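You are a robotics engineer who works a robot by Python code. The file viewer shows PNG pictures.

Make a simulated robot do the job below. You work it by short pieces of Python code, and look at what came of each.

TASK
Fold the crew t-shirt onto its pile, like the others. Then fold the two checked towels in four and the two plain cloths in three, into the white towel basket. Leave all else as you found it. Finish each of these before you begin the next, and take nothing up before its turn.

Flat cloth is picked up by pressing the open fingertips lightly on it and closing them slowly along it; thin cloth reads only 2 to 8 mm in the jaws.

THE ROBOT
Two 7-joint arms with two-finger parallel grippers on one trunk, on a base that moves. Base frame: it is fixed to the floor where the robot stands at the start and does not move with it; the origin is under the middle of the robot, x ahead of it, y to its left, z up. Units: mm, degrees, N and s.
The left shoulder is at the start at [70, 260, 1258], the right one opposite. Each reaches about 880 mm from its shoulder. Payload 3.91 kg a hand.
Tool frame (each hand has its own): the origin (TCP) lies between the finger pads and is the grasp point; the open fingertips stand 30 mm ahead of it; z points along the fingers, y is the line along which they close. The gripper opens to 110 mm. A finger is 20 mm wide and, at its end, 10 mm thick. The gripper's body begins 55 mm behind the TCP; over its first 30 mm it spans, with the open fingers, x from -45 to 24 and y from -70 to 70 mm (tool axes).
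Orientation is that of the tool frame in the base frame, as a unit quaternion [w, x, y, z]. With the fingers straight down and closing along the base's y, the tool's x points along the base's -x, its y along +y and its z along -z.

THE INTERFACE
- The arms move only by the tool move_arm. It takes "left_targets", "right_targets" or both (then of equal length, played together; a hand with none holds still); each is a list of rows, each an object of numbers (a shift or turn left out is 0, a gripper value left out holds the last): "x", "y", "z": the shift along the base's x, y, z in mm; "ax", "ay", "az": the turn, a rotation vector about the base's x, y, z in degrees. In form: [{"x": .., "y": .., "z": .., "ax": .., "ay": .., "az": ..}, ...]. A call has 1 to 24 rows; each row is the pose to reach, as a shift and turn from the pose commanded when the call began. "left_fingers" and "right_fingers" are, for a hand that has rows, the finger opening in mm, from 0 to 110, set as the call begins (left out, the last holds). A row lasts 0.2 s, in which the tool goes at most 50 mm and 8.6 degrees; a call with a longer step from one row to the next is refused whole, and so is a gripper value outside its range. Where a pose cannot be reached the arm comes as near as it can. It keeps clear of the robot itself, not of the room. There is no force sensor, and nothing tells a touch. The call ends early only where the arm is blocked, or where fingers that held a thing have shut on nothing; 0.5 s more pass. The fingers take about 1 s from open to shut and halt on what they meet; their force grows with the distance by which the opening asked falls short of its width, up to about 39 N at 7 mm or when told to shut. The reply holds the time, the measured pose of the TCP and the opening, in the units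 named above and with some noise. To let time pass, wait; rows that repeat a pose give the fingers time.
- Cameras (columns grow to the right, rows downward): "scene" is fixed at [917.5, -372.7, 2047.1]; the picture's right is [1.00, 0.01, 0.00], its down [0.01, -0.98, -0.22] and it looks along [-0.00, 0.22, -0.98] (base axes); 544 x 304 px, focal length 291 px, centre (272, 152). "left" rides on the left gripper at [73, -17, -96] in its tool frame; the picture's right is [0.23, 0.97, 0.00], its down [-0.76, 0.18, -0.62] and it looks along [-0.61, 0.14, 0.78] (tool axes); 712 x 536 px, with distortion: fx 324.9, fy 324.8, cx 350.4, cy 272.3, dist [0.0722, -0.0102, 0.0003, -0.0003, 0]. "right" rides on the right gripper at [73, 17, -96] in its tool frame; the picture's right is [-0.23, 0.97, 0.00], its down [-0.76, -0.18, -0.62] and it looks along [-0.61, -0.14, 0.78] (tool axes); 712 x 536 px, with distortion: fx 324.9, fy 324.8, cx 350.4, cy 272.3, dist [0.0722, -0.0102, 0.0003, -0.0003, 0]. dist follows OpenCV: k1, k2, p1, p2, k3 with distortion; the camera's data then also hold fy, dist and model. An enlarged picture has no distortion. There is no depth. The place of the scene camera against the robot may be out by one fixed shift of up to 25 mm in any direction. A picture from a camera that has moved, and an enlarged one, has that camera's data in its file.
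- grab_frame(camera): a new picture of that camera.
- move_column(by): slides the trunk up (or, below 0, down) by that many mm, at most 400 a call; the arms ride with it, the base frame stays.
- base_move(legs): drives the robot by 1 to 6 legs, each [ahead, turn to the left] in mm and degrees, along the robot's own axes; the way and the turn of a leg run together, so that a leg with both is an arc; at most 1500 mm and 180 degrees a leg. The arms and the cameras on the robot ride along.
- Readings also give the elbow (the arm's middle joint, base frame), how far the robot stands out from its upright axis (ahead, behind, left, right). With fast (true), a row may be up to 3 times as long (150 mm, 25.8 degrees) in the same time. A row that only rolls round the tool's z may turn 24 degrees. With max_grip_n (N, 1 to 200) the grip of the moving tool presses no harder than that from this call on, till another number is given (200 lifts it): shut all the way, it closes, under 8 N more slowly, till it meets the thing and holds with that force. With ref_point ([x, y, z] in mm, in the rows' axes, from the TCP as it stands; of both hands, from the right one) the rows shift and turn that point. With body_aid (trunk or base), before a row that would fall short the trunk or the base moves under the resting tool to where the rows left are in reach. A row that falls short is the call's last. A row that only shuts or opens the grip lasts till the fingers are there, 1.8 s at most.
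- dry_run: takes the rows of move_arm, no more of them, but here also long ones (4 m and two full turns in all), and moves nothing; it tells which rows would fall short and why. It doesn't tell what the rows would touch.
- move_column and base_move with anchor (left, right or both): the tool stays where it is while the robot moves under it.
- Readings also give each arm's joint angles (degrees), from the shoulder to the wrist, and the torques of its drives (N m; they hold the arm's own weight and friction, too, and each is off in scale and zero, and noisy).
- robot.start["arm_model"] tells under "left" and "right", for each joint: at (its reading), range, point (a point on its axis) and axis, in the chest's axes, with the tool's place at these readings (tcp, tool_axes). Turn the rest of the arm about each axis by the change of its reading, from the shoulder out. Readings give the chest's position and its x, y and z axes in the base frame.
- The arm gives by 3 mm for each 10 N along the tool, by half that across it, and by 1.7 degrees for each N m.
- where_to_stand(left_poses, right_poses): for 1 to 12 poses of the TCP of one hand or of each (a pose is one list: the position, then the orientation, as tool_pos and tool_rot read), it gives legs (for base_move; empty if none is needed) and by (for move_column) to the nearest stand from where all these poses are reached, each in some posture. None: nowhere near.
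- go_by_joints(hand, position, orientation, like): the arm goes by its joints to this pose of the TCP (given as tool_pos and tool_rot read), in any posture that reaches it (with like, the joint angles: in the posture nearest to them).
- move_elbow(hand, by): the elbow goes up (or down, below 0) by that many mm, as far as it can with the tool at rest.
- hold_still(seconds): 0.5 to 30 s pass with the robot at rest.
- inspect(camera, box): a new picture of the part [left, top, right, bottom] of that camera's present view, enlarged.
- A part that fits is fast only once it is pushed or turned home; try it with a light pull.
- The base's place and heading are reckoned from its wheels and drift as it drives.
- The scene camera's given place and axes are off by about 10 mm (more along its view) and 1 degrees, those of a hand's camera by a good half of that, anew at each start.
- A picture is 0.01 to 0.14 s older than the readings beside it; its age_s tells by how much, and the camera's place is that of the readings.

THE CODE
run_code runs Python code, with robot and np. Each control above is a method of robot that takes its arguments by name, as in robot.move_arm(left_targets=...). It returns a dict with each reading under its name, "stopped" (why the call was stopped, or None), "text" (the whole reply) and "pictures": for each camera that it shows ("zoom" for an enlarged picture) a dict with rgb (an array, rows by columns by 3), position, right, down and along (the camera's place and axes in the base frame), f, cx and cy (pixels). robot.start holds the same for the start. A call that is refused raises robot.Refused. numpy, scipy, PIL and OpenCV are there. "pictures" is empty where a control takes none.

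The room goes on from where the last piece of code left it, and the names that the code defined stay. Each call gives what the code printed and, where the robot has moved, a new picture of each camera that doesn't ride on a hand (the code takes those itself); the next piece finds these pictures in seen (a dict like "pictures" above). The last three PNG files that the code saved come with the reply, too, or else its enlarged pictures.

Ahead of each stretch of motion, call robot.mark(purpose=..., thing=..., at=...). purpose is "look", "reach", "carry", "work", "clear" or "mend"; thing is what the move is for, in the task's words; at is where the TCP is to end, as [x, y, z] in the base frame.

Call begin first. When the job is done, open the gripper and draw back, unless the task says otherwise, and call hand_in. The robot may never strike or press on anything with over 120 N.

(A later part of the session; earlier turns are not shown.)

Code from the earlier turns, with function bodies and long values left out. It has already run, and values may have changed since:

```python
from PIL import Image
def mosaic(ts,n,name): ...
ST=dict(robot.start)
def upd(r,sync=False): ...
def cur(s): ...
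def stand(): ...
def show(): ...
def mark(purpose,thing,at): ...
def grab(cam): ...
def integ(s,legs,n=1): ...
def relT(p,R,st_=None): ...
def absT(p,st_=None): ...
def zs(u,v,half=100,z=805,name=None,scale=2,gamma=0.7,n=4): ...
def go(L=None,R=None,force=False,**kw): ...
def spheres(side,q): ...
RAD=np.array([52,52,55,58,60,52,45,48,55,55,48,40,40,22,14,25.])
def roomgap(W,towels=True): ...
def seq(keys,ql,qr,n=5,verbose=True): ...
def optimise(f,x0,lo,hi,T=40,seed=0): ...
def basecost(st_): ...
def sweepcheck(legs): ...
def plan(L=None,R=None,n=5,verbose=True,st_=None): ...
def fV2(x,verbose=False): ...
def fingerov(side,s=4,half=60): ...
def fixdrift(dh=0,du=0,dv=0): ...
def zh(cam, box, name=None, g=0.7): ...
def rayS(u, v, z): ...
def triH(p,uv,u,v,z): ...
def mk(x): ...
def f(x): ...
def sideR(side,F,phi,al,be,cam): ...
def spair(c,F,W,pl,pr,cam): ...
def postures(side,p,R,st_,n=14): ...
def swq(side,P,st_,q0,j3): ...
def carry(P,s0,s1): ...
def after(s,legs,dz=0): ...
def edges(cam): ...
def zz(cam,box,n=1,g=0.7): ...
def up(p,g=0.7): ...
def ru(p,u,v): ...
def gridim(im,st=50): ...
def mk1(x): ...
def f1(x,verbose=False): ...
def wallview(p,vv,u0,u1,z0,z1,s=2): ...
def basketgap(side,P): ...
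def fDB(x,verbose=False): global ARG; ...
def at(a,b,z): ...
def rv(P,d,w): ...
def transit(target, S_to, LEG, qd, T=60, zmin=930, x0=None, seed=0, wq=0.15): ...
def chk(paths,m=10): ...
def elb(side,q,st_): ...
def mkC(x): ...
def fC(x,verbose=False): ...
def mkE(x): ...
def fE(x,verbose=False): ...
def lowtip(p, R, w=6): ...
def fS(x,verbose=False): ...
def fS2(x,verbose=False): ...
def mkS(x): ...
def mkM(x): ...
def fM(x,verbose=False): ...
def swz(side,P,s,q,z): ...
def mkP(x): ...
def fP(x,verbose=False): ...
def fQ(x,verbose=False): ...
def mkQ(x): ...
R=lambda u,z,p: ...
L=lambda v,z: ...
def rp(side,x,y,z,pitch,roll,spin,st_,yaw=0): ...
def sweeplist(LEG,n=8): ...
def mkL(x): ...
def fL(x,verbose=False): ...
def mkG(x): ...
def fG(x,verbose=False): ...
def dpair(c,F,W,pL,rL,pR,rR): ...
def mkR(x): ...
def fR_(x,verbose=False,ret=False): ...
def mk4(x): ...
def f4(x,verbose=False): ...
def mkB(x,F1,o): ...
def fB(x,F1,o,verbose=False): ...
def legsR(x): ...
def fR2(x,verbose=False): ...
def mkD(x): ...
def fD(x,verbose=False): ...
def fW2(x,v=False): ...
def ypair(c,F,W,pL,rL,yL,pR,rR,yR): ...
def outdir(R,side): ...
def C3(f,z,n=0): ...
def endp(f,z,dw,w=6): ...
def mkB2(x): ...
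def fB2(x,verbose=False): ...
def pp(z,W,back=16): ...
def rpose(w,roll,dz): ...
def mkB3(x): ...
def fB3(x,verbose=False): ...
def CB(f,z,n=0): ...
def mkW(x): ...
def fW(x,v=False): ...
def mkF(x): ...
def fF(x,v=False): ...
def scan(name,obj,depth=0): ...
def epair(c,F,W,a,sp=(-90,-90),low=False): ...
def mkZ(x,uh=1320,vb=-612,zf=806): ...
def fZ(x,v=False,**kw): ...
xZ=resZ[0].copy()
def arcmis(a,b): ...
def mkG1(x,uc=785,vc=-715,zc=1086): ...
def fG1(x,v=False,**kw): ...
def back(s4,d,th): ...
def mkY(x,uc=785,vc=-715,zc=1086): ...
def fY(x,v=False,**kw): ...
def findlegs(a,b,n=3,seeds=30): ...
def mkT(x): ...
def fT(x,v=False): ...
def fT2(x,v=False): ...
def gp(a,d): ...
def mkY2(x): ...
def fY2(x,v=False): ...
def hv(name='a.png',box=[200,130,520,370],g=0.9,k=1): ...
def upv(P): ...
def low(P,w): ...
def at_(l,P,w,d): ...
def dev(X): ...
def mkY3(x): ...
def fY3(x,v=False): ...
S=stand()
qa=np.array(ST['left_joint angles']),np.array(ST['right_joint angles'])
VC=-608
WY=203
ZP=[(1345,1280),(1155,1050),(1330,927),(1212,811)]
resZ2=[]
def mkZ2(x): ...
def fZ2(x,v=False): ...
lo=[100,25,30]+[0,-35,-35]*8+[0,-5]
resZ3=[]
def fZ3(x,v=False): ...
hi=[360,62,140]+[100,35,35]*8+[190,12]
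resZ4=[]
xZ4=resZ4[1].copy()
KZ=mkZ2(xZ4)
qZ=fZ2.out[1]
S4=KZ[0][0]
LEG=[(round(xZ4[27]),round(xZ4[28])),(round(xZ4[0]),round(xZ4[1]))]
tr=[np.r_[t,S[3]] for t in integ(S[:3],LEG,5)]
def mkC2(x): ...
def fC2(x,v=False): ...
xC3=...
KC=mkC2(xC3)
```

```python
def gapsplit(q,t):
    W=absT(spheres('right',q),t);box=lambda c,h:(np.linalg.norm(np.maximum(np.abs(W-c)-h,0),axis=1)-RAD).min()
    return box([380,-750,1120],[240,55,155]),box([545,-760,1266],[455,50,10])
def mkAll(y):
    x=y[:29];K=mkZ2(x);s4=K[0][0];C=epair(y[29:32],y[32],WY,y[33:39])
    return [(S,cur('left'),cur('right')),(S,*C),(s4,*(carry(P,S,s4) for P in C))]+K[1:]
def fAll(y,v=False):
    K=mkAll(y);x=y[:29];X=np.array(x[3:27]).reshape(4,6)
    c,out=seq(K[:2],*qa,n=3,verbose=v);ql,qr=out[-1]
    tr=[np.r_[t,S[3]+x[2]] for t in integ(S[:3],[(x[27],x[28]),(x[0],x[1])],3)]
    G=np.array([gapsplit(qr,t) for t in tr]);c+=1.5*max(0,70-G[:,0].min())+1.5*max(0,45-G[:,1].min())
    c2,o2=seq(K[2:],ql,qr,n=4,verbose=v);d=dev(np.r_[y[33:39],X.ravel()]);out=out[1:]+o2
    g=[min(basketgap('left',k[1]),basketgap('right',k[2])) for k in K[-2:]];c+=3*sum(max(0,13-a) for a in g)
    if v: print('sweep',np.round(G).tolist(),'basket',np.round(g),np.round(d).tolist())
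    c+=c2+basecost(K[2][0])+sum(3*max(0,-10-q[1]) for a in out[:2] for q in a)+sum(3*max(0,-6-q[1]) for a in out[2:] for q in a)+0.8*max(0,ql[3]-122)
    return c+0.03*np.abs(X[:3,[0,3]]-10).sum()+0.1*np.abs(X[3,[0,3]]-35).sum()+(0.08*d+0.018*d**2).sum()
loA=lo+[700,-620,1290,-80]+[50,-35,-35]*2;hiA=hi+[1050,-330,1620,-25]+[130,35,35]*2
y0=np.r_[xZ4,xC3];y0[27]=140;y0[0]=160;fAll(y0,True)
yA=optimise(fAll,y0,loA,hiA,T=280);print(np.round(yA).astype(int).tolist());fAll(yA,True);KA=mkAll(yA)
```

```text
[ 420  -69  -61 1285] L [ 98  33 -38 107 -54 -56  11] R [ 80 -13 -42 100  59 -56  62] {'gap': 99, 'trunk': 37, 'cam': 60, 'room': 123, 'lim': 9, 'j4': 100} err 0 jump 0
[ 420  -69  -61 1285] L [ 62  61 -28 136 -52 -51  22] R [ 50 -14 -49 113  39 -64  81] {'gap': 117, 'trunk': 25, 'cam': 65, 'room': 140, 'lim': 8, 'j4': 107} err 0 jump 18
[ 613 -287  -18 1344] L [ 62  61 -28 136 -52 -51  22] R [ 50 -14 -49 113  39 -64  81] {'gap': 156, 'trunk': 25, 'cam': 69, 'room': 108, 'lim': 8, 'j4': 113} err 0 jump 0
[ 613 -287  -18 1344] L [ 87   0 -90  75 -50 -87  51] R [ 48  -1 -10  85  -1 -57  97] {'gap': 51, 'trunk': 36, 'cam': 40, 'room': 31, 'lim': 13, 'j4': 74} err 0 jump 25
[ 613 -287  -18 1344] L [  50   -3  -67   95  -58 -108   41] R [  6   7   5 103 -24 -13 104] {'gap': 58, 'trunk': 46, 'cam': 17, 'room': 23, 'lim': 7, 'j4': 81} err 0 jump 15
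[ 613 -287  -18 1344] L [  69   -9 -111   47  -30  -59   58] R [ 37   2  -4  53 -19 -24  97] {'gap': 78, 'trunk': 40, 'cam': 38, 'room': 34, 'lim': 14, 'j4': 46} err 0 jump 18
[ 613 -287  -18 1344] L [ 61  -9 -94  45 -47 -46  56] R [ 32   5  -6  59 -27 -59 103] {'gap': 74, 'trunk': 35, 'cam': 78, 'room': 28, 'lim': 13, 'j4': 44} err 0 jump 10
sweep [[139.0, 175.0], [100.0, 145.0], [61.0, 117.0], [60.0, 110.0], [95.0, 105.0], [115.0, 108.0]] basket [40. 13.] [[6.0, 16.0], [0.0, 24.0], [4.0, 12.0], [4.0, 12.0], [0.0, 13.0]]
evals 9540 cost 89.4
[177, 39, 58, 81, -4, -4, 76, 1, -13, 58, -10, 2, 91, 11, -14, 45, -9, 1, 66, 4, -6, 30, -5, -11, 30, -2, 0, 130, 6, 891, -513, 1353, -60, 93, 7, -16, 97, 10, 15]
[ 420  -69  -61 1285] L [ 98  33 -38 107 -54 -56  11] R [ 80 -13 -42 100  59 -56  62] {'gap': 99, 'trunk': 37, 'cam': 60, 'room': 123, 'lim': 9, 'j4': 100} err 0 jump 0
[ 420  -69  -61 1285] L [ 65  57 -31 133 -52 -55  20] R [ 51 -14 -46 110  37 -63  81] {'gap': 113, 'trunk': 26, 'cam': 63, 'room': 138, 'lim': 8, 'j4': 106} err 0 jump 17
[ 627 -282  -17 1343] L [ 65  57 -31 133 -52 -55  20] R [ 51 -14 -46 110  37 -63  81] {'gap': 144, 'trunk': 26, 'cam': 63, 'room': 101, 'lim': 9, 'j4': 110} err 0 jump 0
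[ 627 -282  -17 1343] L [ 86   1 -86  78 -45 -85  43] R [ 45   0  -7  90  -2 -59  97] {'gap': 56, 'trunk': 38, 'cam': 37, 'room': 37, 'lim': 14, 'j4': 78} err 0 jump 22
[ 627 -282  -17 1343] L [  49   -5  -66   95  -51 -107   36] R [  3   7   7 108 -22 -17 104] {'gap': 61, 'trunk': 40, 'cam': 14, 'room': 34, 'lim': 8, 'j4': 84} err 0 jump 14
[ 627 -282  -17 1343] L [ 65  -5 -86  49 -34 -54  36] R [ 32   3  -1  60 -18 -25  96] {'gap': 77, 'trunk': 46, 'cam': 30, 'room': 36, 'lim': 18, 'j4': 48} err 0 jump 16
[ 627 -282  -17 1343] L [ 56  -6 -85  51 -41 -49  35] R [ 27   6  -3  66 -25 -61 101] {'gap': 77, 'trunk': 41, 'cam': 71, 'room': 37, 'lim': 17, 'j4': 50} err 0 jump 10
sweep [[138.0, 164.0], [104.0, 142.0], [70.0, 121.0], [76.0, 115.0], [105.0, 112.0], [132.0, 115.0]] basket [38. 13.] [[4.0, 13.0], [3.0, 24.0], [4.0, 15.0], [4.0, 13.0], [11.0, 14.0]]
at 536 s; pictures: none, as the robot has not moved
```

```python
DZ=round(yA[2]);LEG=[(round(yA[27]),round(yA[28])),(round(yA[0]),round(yA[1]))]
r=upd(robot.move_column(by=DZ),True)
Cp=[(P[0]+[0,0,DZ],P[1]) for P in KA[1][1:]]
go(L=[Cp[0]],R=[Cp[1]],step=32,astep=7)
g,col=sweepcheck(LEG);assert g>50 and col<=613
r=upd(robot.base_move(legs=[list(l) for l in LEG]),True);fixdrift(1.0);show()
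mosaic([fingerov('left',3,80),fingerov('right',3,80)],2,'c.png')
```

```text
l pos [ 969.9 -434.4 1410.4] err [1.  0.2 0.5] z-axis [ 35 -93   6] w 1.8 q [ 65  57 -31 133 -51 -55  19] elbow [1052  -44 1274]
r pos [ 780.  -546.3 1408.4] err [1.  0.2 0.5] z-axis [ 81 -57  12] w 2.1 q [ 53 -12 -48 110  38 -63  85] elbow [ 458 -473 1140]
stand [ 419.7  -68.8  -61.4 1342.9] t 541.0
legs [(130, 6), (177, 39)] room gap 59 column u 610 end [ 628.2 -281.5  -16.4]
l pos [1275.9 -165.8 1409.7] err [0. 0. 0.] z-axis [ 90 -43   6] w 1.8 q [ 65  57 -31 133 -51 -55  19] elbow [1065  172 1274]
r pos [1215.3 -377.5 1408.2] err [0. 0. 0.] z-axis [98 15 12] w 2.1 q [ 53 -12 -48 110  38 -64  84] elbow [ 932 -547 1140]
stand [ 623.2 -285.   -17.8 1342.8] t 544.7
left mm per shown px 0.127
right mm per shown px 0.119
at 545 s; pictures: scene, c.png
```

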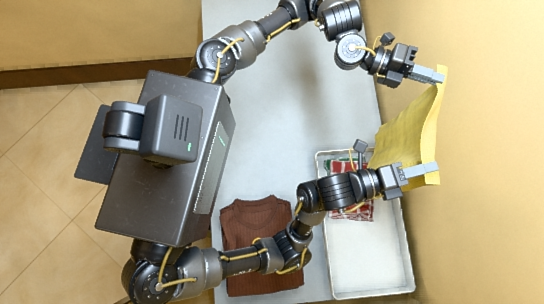

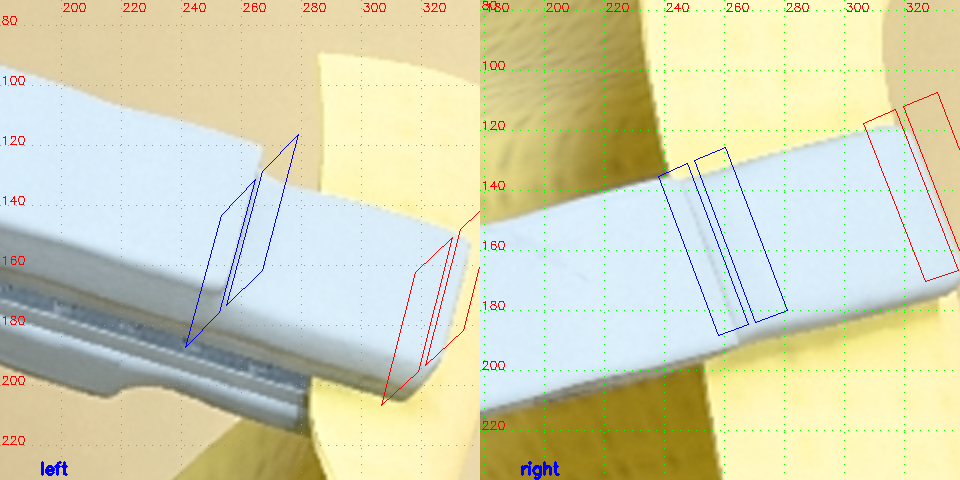

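```python
fixdrift(0,-5,-3);S=stand();print(S);qa=np.array(ST['left_joint angles']),np.array(ST['right_joint angles'])
ZP=[(1325,1255),(1150,1050),(1325,927),(1208,811)]
def mkZ5(x):
    X=np.array(x).reshape(4,6)
    return [(S,cur('left'),cur('right'))]+[(S,*epair((u,VC,z),0,WY,a,low=(i==3))) for i,((u,z),a) in enumerate(zip(ZP,X))]
def fZ5(x,v=False):
    K=mkZ5(x);X=np.array(x).reshape(4,6);c,out=seq(K,*qa,n=4,verbose=v);d=dev(X)
    g=[min(basketgap('left',k[1]),basketgap('right',k[2])) for k in K[-2:]];c+=3*sum(max(0,13-a) for a in g)
    if v: print('basket',np.round(g),np.round(d).tolist(),[np.round(elb('right',a[1],S)).tolist() for a in out])
    return c+sum(3*max(0,-6-q[1]) for a in out[1:] for q in a)+0.04*np.abs(X[:3,[0,3]]-10).sum()+0.1*np.abs(X[3,[0,3]]-35).sum()+(0.08*d+0.018*d**2).sum()+sum(1.5*max(0,-104-q[5]) for a in out for q in a)
xZ5=optimise(fZ5,yA[3:27],[0,-35,-35]*8,[100,35,35]*8,T=100);print(np.round(xZ5).astype(int).reshape(4,6));fZ5(xZ5,True);KZ=mkZ5(xZ5)
go(L=[k[1] for k in KZ[1:]],R=[k[2] for k in KZ[1:]],dry=True);
```

```text
[ 618.2 -288.   -17.8 1342.8]
evals 4595 cost 61.2
[[ 83  -1  -8  73  -3 -13]
 [ 50 -12   0  92   4 -11]
 [ 47  -2  -4  64   7  -8]
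 [ 27  -5  -4  28  -3   0]]
[ 618 -288  -18 1343] L [ 64  57 -31 132 -50 -55  18] R [ 53 -13 -48 110  37 -63  85] {'gap': 144, 'trunk': 29, 'cam': 64, 'room': 103, 'lim': 10, 'j4': 109} err 0 jump 0
[ 618 -288  -18 1343] L [ 84   4 -82  85 -47 -89  40] R [ 48   0 -13  91  11 -67  91] {'gap': 54, 'trunk': 40, 'cam': 33, 'room': 36, 'lim': 15, 'j4': 84} err 0 jump 19
[ 618 -288  -18 1343] L [  42   -4  -53  100  -51 -104   24] R [  3   6   0 107 -10 -16  99] {'gap': 57, 'trunk': 42, 'cam': 8, 'room': 34, 'lim': 10, 'j4': 90} err 0 jump 16
[ 618 -288  -18 1343] L [ 64  -4 -83  50 -32 -60  29] R [ 34   4  -6  58 -18 -25 101] {'gap': 75, 'trunk': 48, 'cam': 24, 'room': 36, 'lim': 19, 'j4': 49} err 0 jump 17
[ 618 -288  -18 1343] L [ 53  -6 -73  49 -42 -56  31] R [ 31   6  -9  62 -25 -62 106] {'gap': 70, 'trunk': 40, 'cam': 63, 'room': 35, 'lim': 17, 'j4': 49} err 0 jump 10
basket [39. 15.] [[4.0, 27.0], [7.0, 20.0], [3.0, 13.0], [4.0, 15.0]] [[926.0, -550.0, 1140.0], [895.0, -639.0, 1111.0], [639.0, -609.0, 968.0], [824.0, -651.0, 1047.0], [804.0, -658.0, 1035.0]]
left q min [  43.   -6.  -82.   50.  -56. -104.   20.] max [ 84.  50. -36. 131. -31. -58.  37.] end [ 51.  -6. -71.  50. -41. -58.  28.] elbow [1006. -217. 1079.] [1140.  130. 1307.]
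right q min [  3. -10. -45.  58. -25. -68.  86.] max [ 52.   6.   0. 110.  35. -16. 105.] end [ 31.   6.  -9.  62. -25. -62. 105.] elbow [ 640. -656.  968.] [ 921. -567. 1132.]
GUARD ['right elbow v -656..-567']
26 rows; every row is in reach
at 547 s; pictures: scene
```

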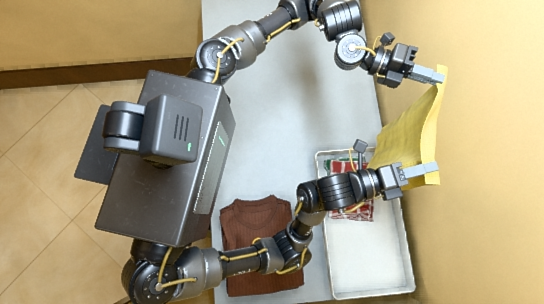

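```python
VMIN=-680
go(L=[KZ[1][1]],R=[KZ[1][2]],step=30,astep=6)
robot.hold_still(seconds=0.8)
a=zs(1290,-590,half=200,scale=2.4,n=1,z=870,gamma=1.1);Image.fromarray(a).save('b.png')
hv(box=[0,0,712,536])
```

```text
l pos [1295.  -504.5 1260.1] err [-0.6 -2.8  1.2] z-axis [ 98 -16 -13] w 1.8 q [ 84   3 -81  83 -53 -89  45] elbow [1121 -188 1311]
r pos [1296.3 -704.  1263.6] err [-1.2 -2.3 -0.4] z-axis [ 92 -27 -30] w 2.1 q [ 48  -1 -12  92  12 -67  88] elbow [ 896 -633 1109]
stand [ 618.2 -288.   -17.8 1342.7] t 551.0
at 552 s; pictures: scene, b.png, a.png
```

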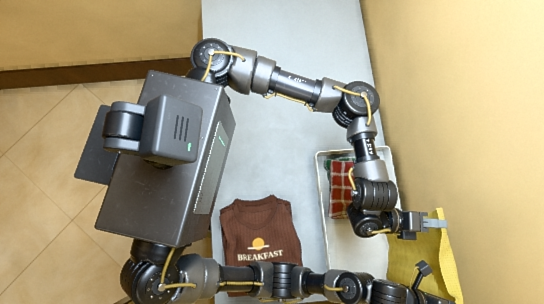

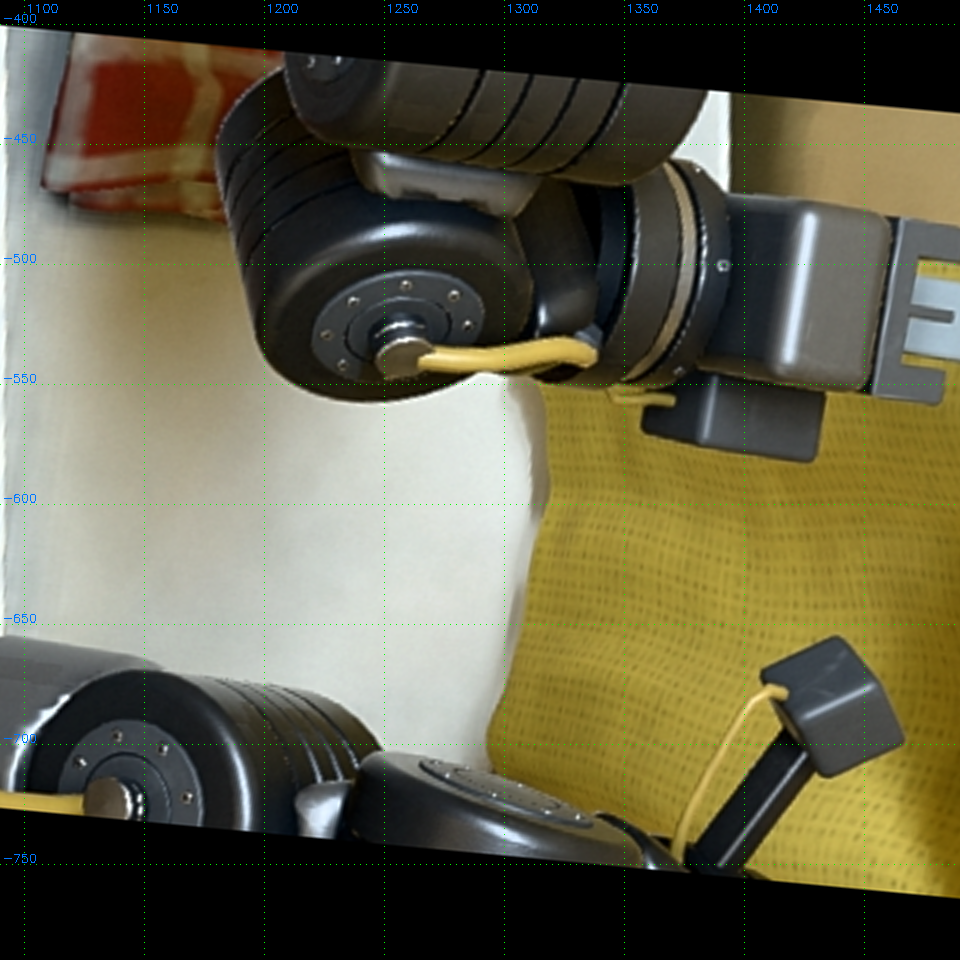

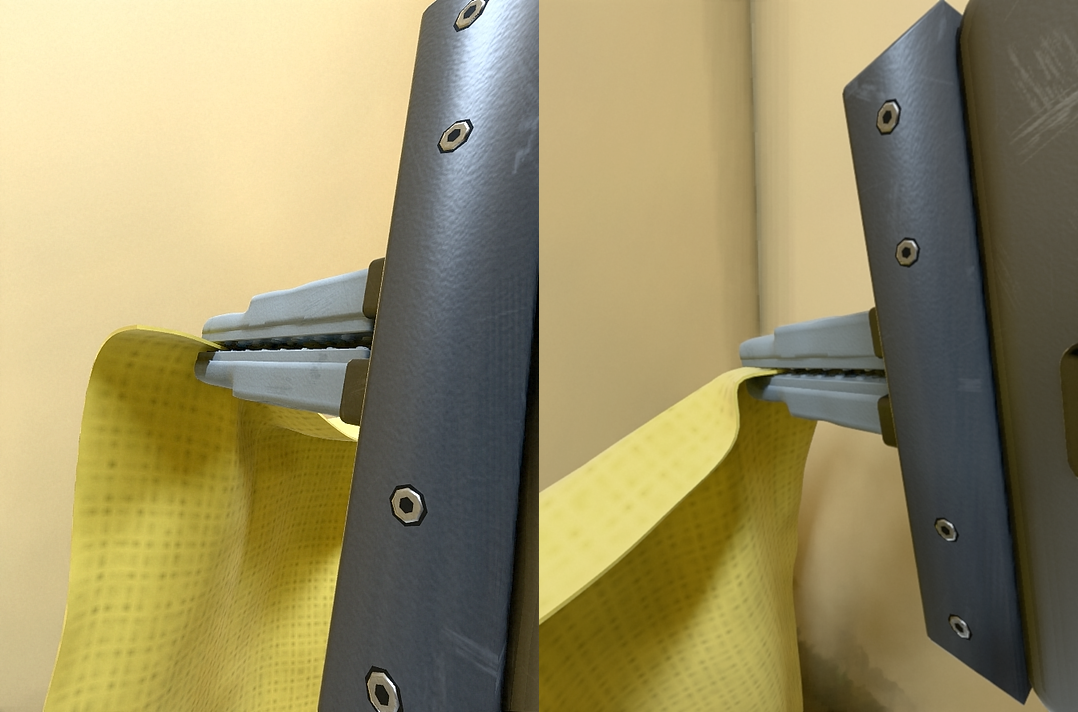

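```python
X=np.array(xZ5).reshape(4,6);WY=207
Pk=[epair((1356,VC,1212),0,WY,X[0]),epair((1335,VC,1180),0,WY,0.9*X[0]+0.1*X[1]),epair((1152,VC,1058),0,WY,X[1])]
plan(L=[p[0] for p in Pk],R=[p[1] for p in Pk])
mark('work','yellow plain cloth',KZ[-1][2][0])
go(L=[p[0] for p in Pk],R=[p[1] for p in Pk],step=[14,14,18],astep=6)
a=zs(1240,-600,half=170,scale=2.4,n=1,z=806,gamma=1.1);Image.fromarray(a).save('b.png')
hv(box=[0,0,712,536])
```

```text
[ 618 -288  -18 1343] L [ 85   3 -82  84 -53 -88  45] R [ 48  -1 -12  91  12 -66  88] {'gap': 54, 'trunk': 56, 'cam': 41, 'room': 40, 'lim': 21, 'j4': 83} err 0 jump 0
[ 618 -288  -18 1343] L [ 89   3 -98  77 -43 -80  51] R [ 47  -3 -12  82  10 -57  89] {'gap': 55, 'trunk': 54, 'cam': 44, 'room': 43, 'lim': 20, 'j4': 77} err 0 jump 3
[ 618 -288  -18 1343] L [ 84   3 -94  80 -45 -82  51] R [ 41  -2 -10  87   8 -53  90] {'gap': 58, 'trunk': 53, 'cam': 51, 'room': 51, 'lim': 20, 'j4': 77} err 0 jump 1
[ 618 -288  -18 1343] L [  40   -7  -47  100  -60 -106   26] R [  3   7  -1 108 -10 -17 100] {'gap': 62, 'trunk': 36, 'cam': 8, 'room': 31, 'lim': 8, 'j4': 84} err 0 jump 12
l pos [1128.  -499.8 1078. ] err [-1.4 -1.7  1.3] z-axis [ 75 -21 -62] w 1.8 q [  43   -3  -55  102  -42 -104   18] elbow [1008 -189 1081]
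r pos [1120.8 -709.3 1056.9] err [-1.5 -1.8  0.2] z-axis [ 99 -13   4] w 2.1 q [  3   8  -2 108  -9 -17 101] elbow [ 638 -621  971]
stand [ 618.2 -288.   -17.8 1343.4] t 557.8
at 558 s; pictures: scene, b.png, a.png
```

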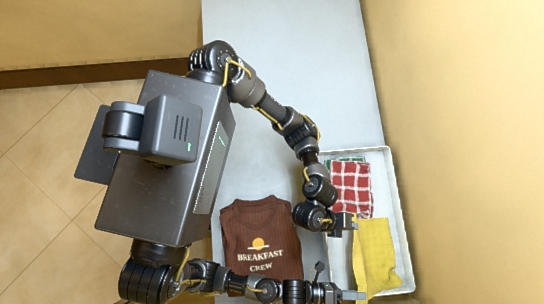

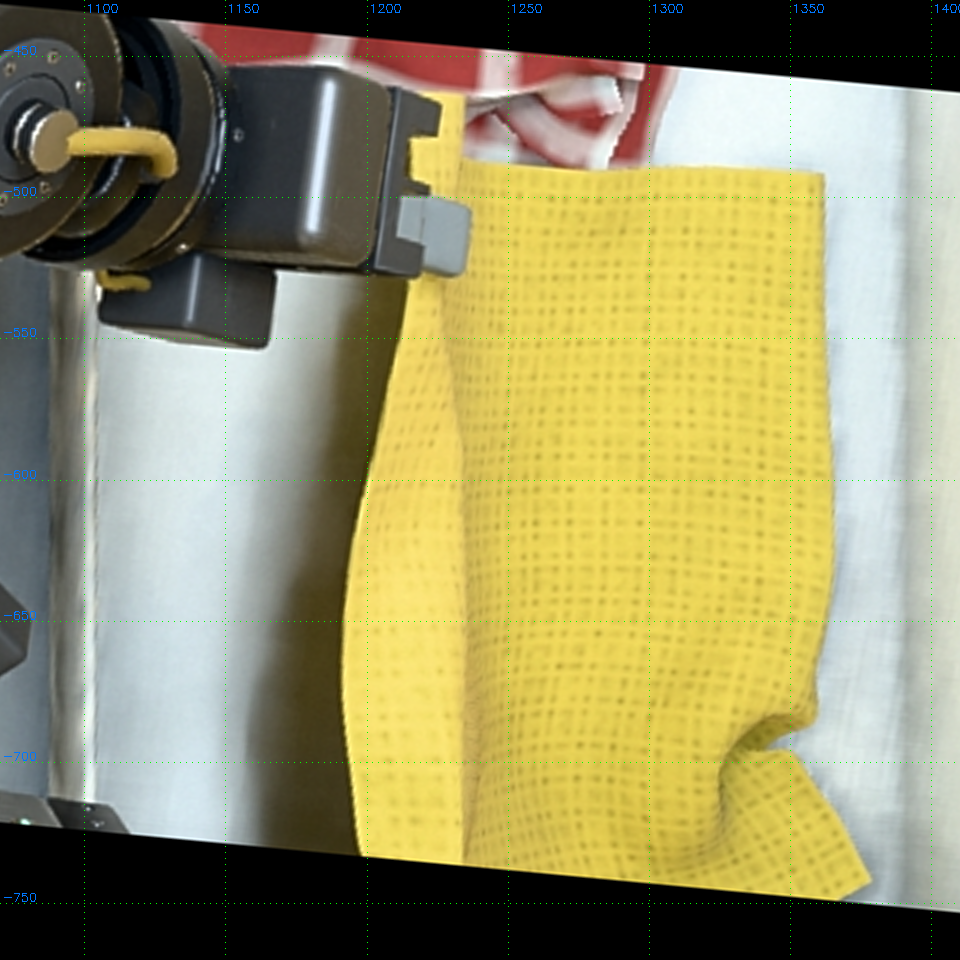

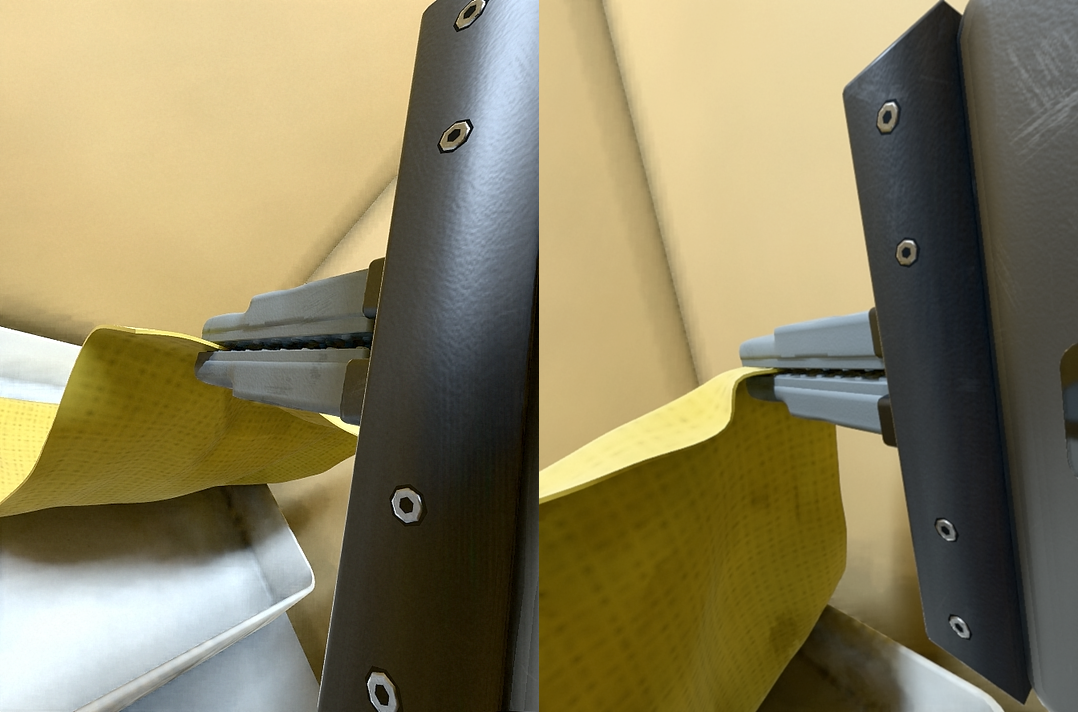

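```python
pl=grab('left');pr=grab('right')
z=robot.inspect(camera='scene',box=[340,240,430,304])['pictures']['zoom'];Image.fromarray(z['rgb']).resize((1088,608)).save('a.png')
zl=robot.inspect(camera='left',box=[40,0,400,330])['pictures']['zoom'];Image.fromarray(np.ascontiguousarray(np.rot90(zl['rgb'],1))).save('b.png')
```

```text
at 558 s; pictures: a.png, b.png
```

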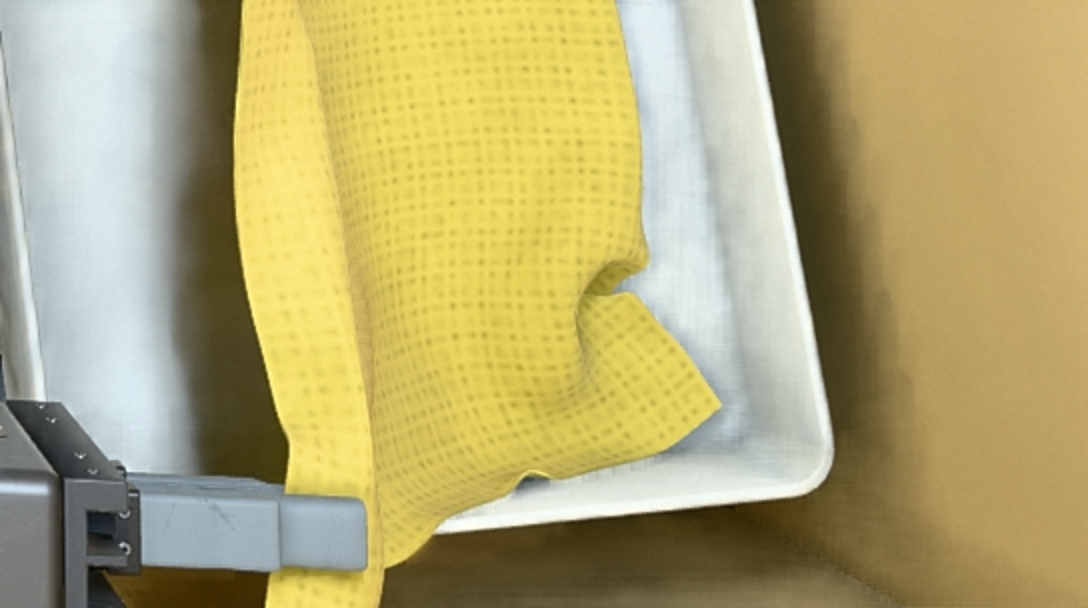

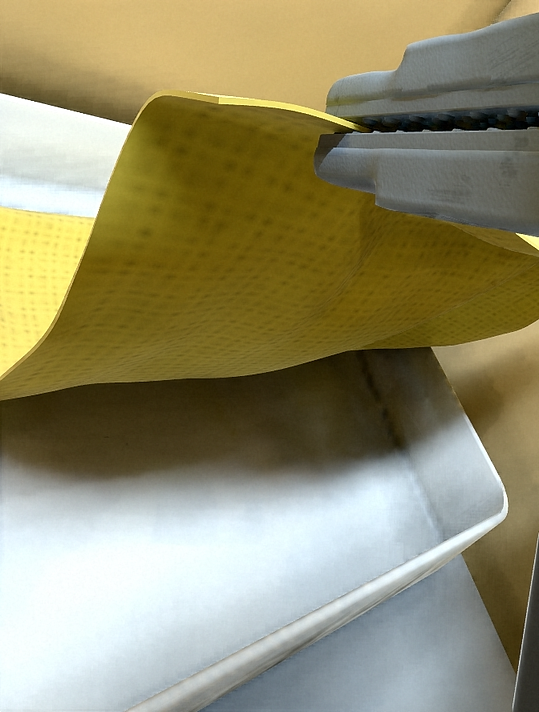

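```python
WY=211;VC=-583;mid=lambda t:(1-t)*X[0]+t*X[1]
Pk=[epair((1275,-595,1150),0,209,mid(0.45)),epair((1352,VC,1222),0,WY,X[0]),epair((1345,VC,1186),0,WY,X[0]),epair((1245,VC+3,1160),0,WY,mid(0.35))]
plan(L=[p[0] for p in Pk],R=[p[1] for p in Pk])
mark('mend','yellow plain cloth',Pk[-1][1][0])
go(L=[p[0] for p in Pk],R=[p[1] for p in Pk],step=[26,20,10,14],astep=6)
a=zs(1240,-590,half=170,scale=2.4,n=1,z=806,gamma=1.1);Image.fromarray(a).save('b.png')
hv(box=[0,0,712,536])
```

```text
[ 618 -288  -18 1343] L [  43   -3  -55  102  -42 -104   17] R [  3   8  -2 108  -9 -17 101] {'gap': 82, 'trunk': 45, 'cam': 5, 'room': 26, 'lim': 11, 'j4': 101} err 0 jump 0
[ 618 -288  -18 1343] L [ 66   6 -68  93 -45 -94  28] R [ 27  -1  -7 100   1 -45  92] {'gap': 68, 'trunk': 50, 'cam': 7, 'room': 35, 'lim': 12, 'j4': 92} err 0 jump 6
[ 618 -288  -18 1343] L [ 86   9 -93  86 -36 -84  40] R [ 47  -5 -14  84  16 -59  85] {'gap': 62, 'trunk': 49, 'cam': 27, 'room': 51, 'lim': 18, 'j4': 84} err 0 jump 5
[ 618 -288  -18 1343] L [ 86   8 -99  85 -33 -84  43] R [ 43  -4 -14  85  16 -55  86] {'gap': 62, 'trunk': 48, 'cam': 43, 'room': 52, 'lim': 18, 'j4': 84} err 0 jump 1
[ 618 -288  -18 1343] L [  63    7  -68  101  -42 -101   25] R [ 25  -1 -10 108   7 -53  89] {'gap': 62, 'trunk': 49, 'cam': 13, 'room': 43, 'lim': 13, 'j4': 88} err 0 jump 6
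l pos [1215.9 -470.2 1170.4] err [-1.2 -0.9  0.8] z-axis [ 93 -17 -32] w 1.8 q [  63    6  -68  102  -42 -102   24] elbow [1096 -152 1180]
r pos [1215.2 -680.4 1165.4] err [-1.  -1.5 -0.1] z-axis [ 96 -22 -18] w 2.1 q [ 25   0 -10 108   6 -54  90] elbow [ 787 -607 1013]
stand [ 618.2 -288.   -17.8 1342.8] t 564.2
at 565 s; pictures: scene, b.png, a.png
```

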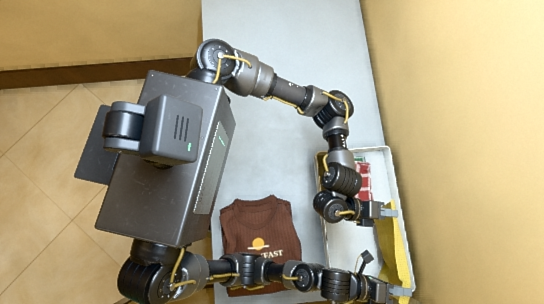

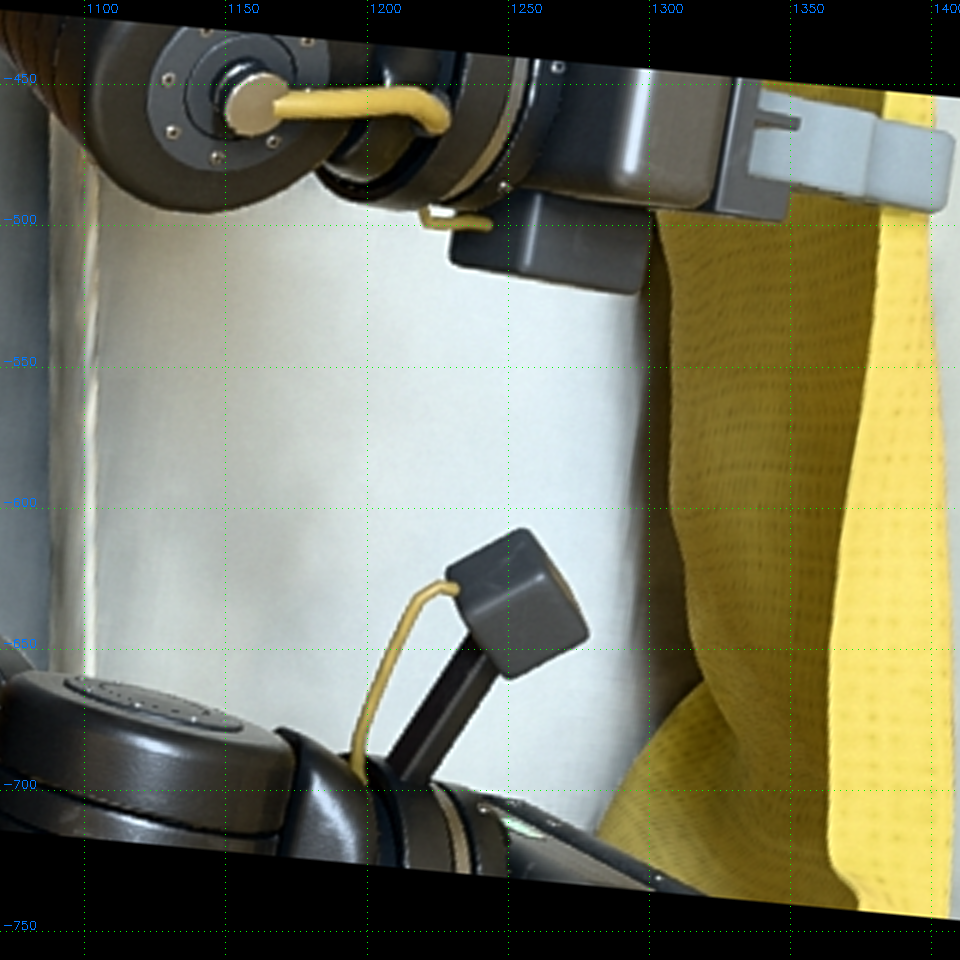

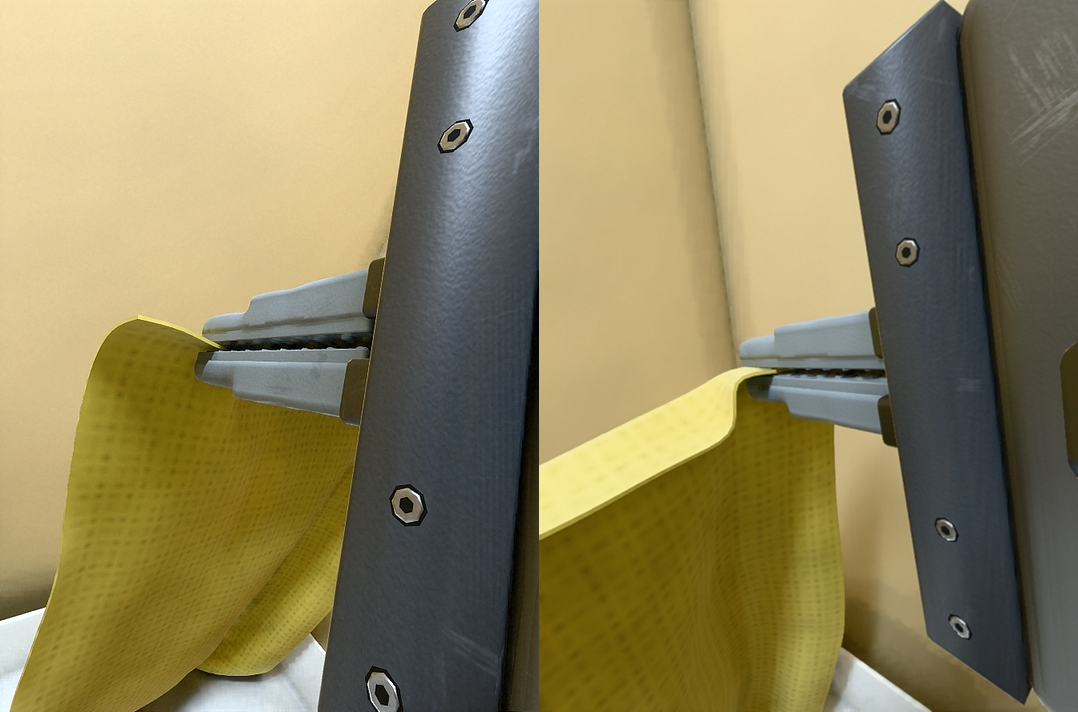

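```python
qa=np.array(ST['left_joint angles']),np.array(ST['right_joint angles']);VC=-585
ZP=[(1205,1128),(1150,1062),(1330,930),(1215,812)]
def fZ6(x,v=False):
    X=np.array(x).reshape(4,6);d=dev(X)
    return fZ5(x,v)+0.04*(d[:,1]**2).sum()+0.05*np.abs(X[:,0]-X[:,3]).sum()
x0=np.array([mid(0.6),X[1],X[2],X[3]]);x0[:,4]+=4;x0[:,5]+=3
xZ6=optimise(fZ6,x0.ravel(),[0,-35,-35]*8,[100,35,35]*8,T=100);print(np.round(xZ6).astype(int).reshape(4,6));fZ6(xZ6,True);KZ=mkZ5(xZ6)
```

```text
evals 5850 cost 58.3
[[ 69 -12   0  83   6  -5]
 [ 59 -15   1 100  10 -11]
 [ 67   0  -6  68  13 -10]
 [ 32  -4  -1  31   1   0]]
[ 618 -288  -18 1343] L [  63    7  -68  101  -42 -101   25] R [ 25   0 -11 108   7 -53  90] {'gap': 67, 'trunk': 55, 'cam': 12, 'room': 42, 'lim': 13, 'j4': 101} err 0 jump 0
[ 618 -288  -18 1343] L [  59    6  -71  105  -41 -104   28] R [ 19   9   0 110 -30 -39 117] {'gap': 75, 'trunk': 60, 'cam': 11, 'room': 35, 'lim': 11, 'j4': 102} err 0 jump 12
[ 618 -288  -18 1343] L [  50    5  -70  108  -38 -104   27] R [  3   5   3 104 -19  -4  99] {'gap': 98, 'trunk': 63, 'cam': 10, 'room': 35, 'lim': 10, 'j4': 103} err 0 jump 9
[ 618 -288  -18 1343] L [  69   -4 -116   57  -23  -68   51] R [ 34   3  -5  55 -22 -18 100] {'gap': 94, 'trunk': 50, 'cam': 28, 'room': 35, 'lim': 19, 'j4': 54} err 0 jump 17
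[ 618 -288  -18 1343] L [ 57  -3 -87  56 -46 -55  50] R [ 30   6  -7  63 -30 -57 107] {'gap': 85, 'trunk': 48, 'cam': 67, 'room': 34, 'lim': 20, 'j4': 55} err 0 jump 11
basket [44. 13.] [[7.0, 11.0], [9.0, 13.0], [2.0, 9.0], [1.0, 11.0]] [[787.0, -608.0, 1014.0], [729.0, -659.0, 999.0], [641.0, -607.0, 968.0], [826.0, -648.0, 1048.0], [800.0, -654.0, 1032.0]]
at 565 s; pictures: none, as the robot has not moved
```

```python
mark('work','yellow plain cloth',KZ[-1][2][0])
go(L=[k[1] for k in KZ[1:3]],R=[k[2] for k in KZ[1:3]],step=16,astep=5)
a=zs(1240,-590,half=170,scale=2.4,n=1,z=806,gamma=1.1);Image.fromarray(a).save('b.png')
z=robot.inspect(camera='scene',box=[320,195,430,304])['pictures']['zoom'];Image.fromarray(z['rgb']).resize((1088,608)).save('c.png')
hv(box=[0,0,712,536])
```

```text
l pos [1124.  -473.6 1078. ] err [-1.  -1.5  1.1] z-axis [ 83 -24 -50] w 1.8 q [  49    5  -69  108  -38 -104   26] elbow [1047 -149 1104]
r pos [1119.2 -691.5 1056.7] err [-1.2 -1.6 -0.2] z-axis [98 -2 17] w 2.1 q [  2   5   3 104 -19  -4  99] elbow [ 641 -606  968]
stand [ 618.2 -288.   -17.8 1342.8] t 567.5
at 568 s; pictures: scene, b.png, c.png, a.png
```

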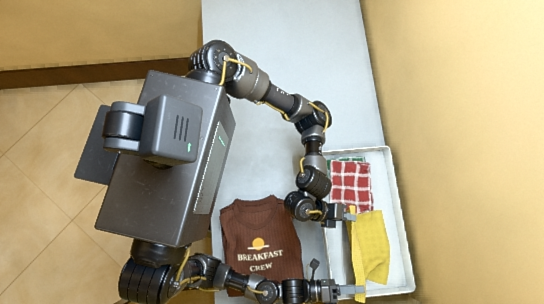

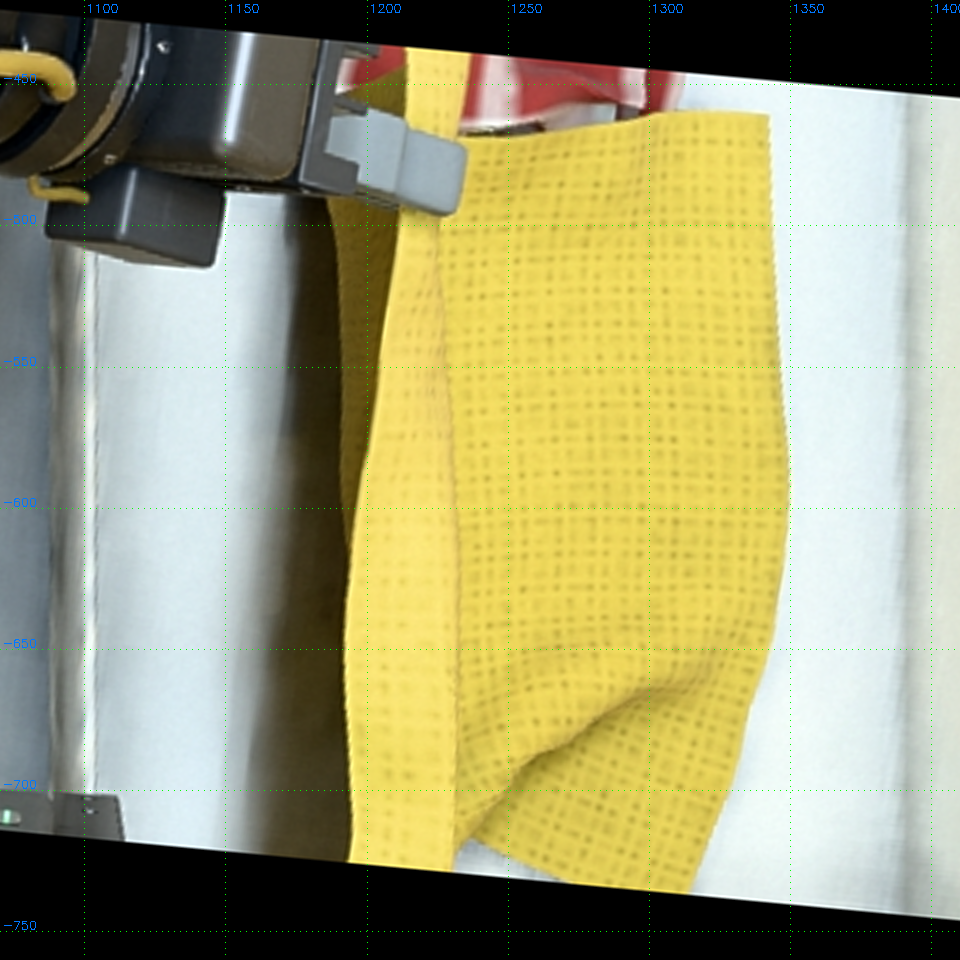

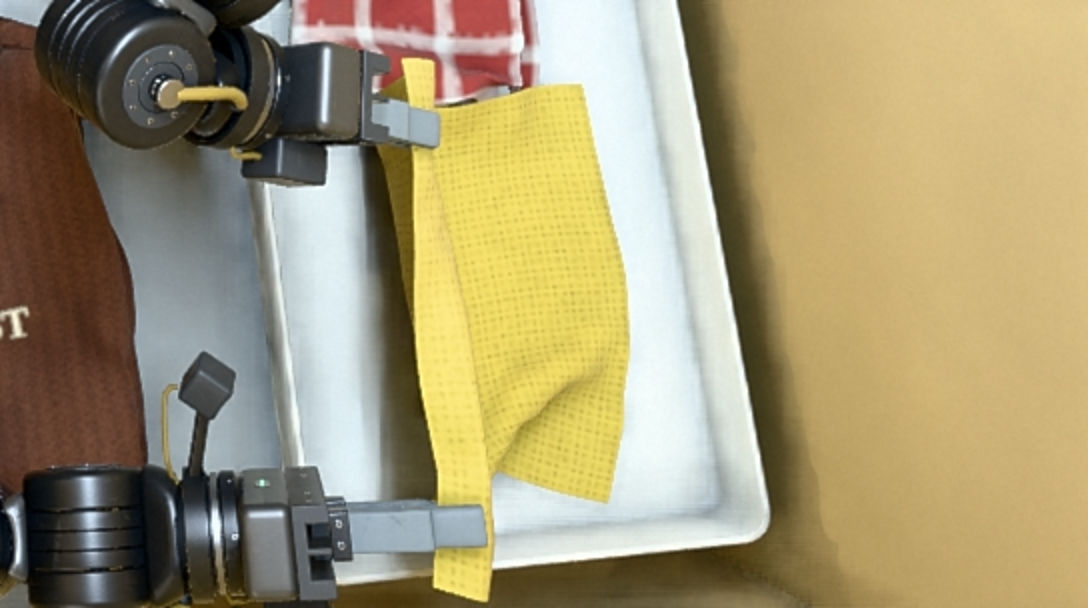

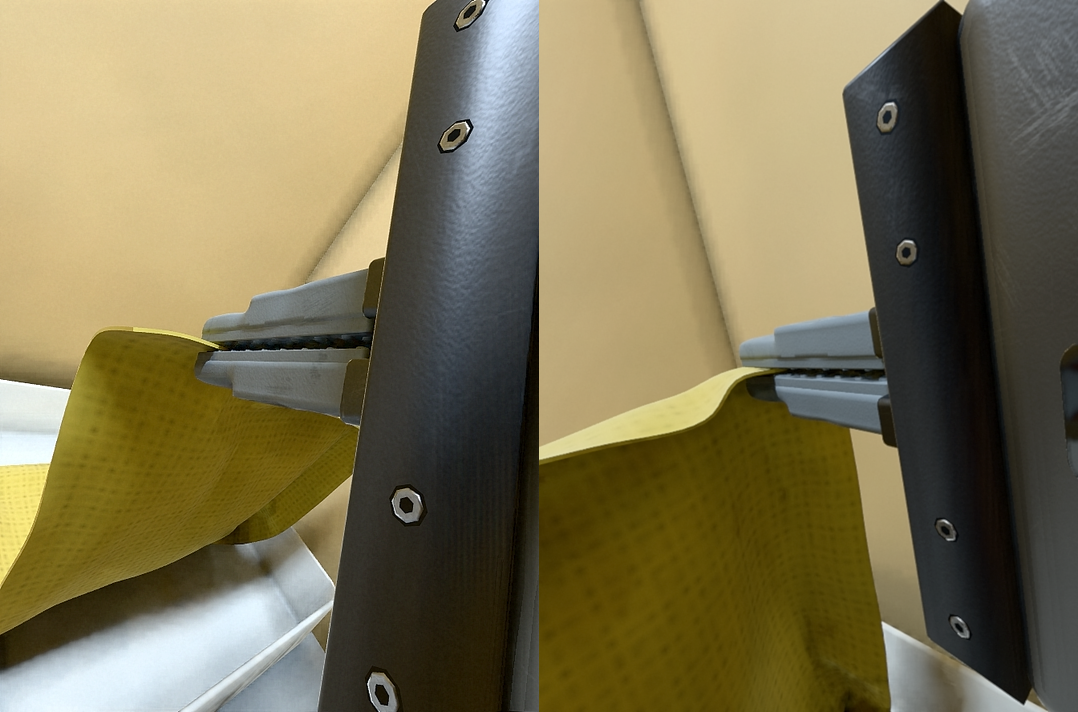

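```python
import inspect as _insp
im=zs(1240,-520,half=300,z=810,name='a.png',scale=3)
r=robot.grab_frame(camera='scene'); Image.fromarray(np.asarray(r['pictures']['scene']['rgb']).astype('uint8')).resize((1088,608)).save('b.png')
mosaic([np.asarray(robot.grab_frame(camera=c)['pictures'][c]['rgb']) for c in ('left','right')],2,'c.png')
print(cur('left')[0],cur('right')[0],stand())
```

```text
[1125.  -472.2 1076.9] [1120.4 -690.  1056.9] [ 618.2 -288.   -17.8 1342.8]
at 568 s; pictures: a.png, b.png, c.png
```

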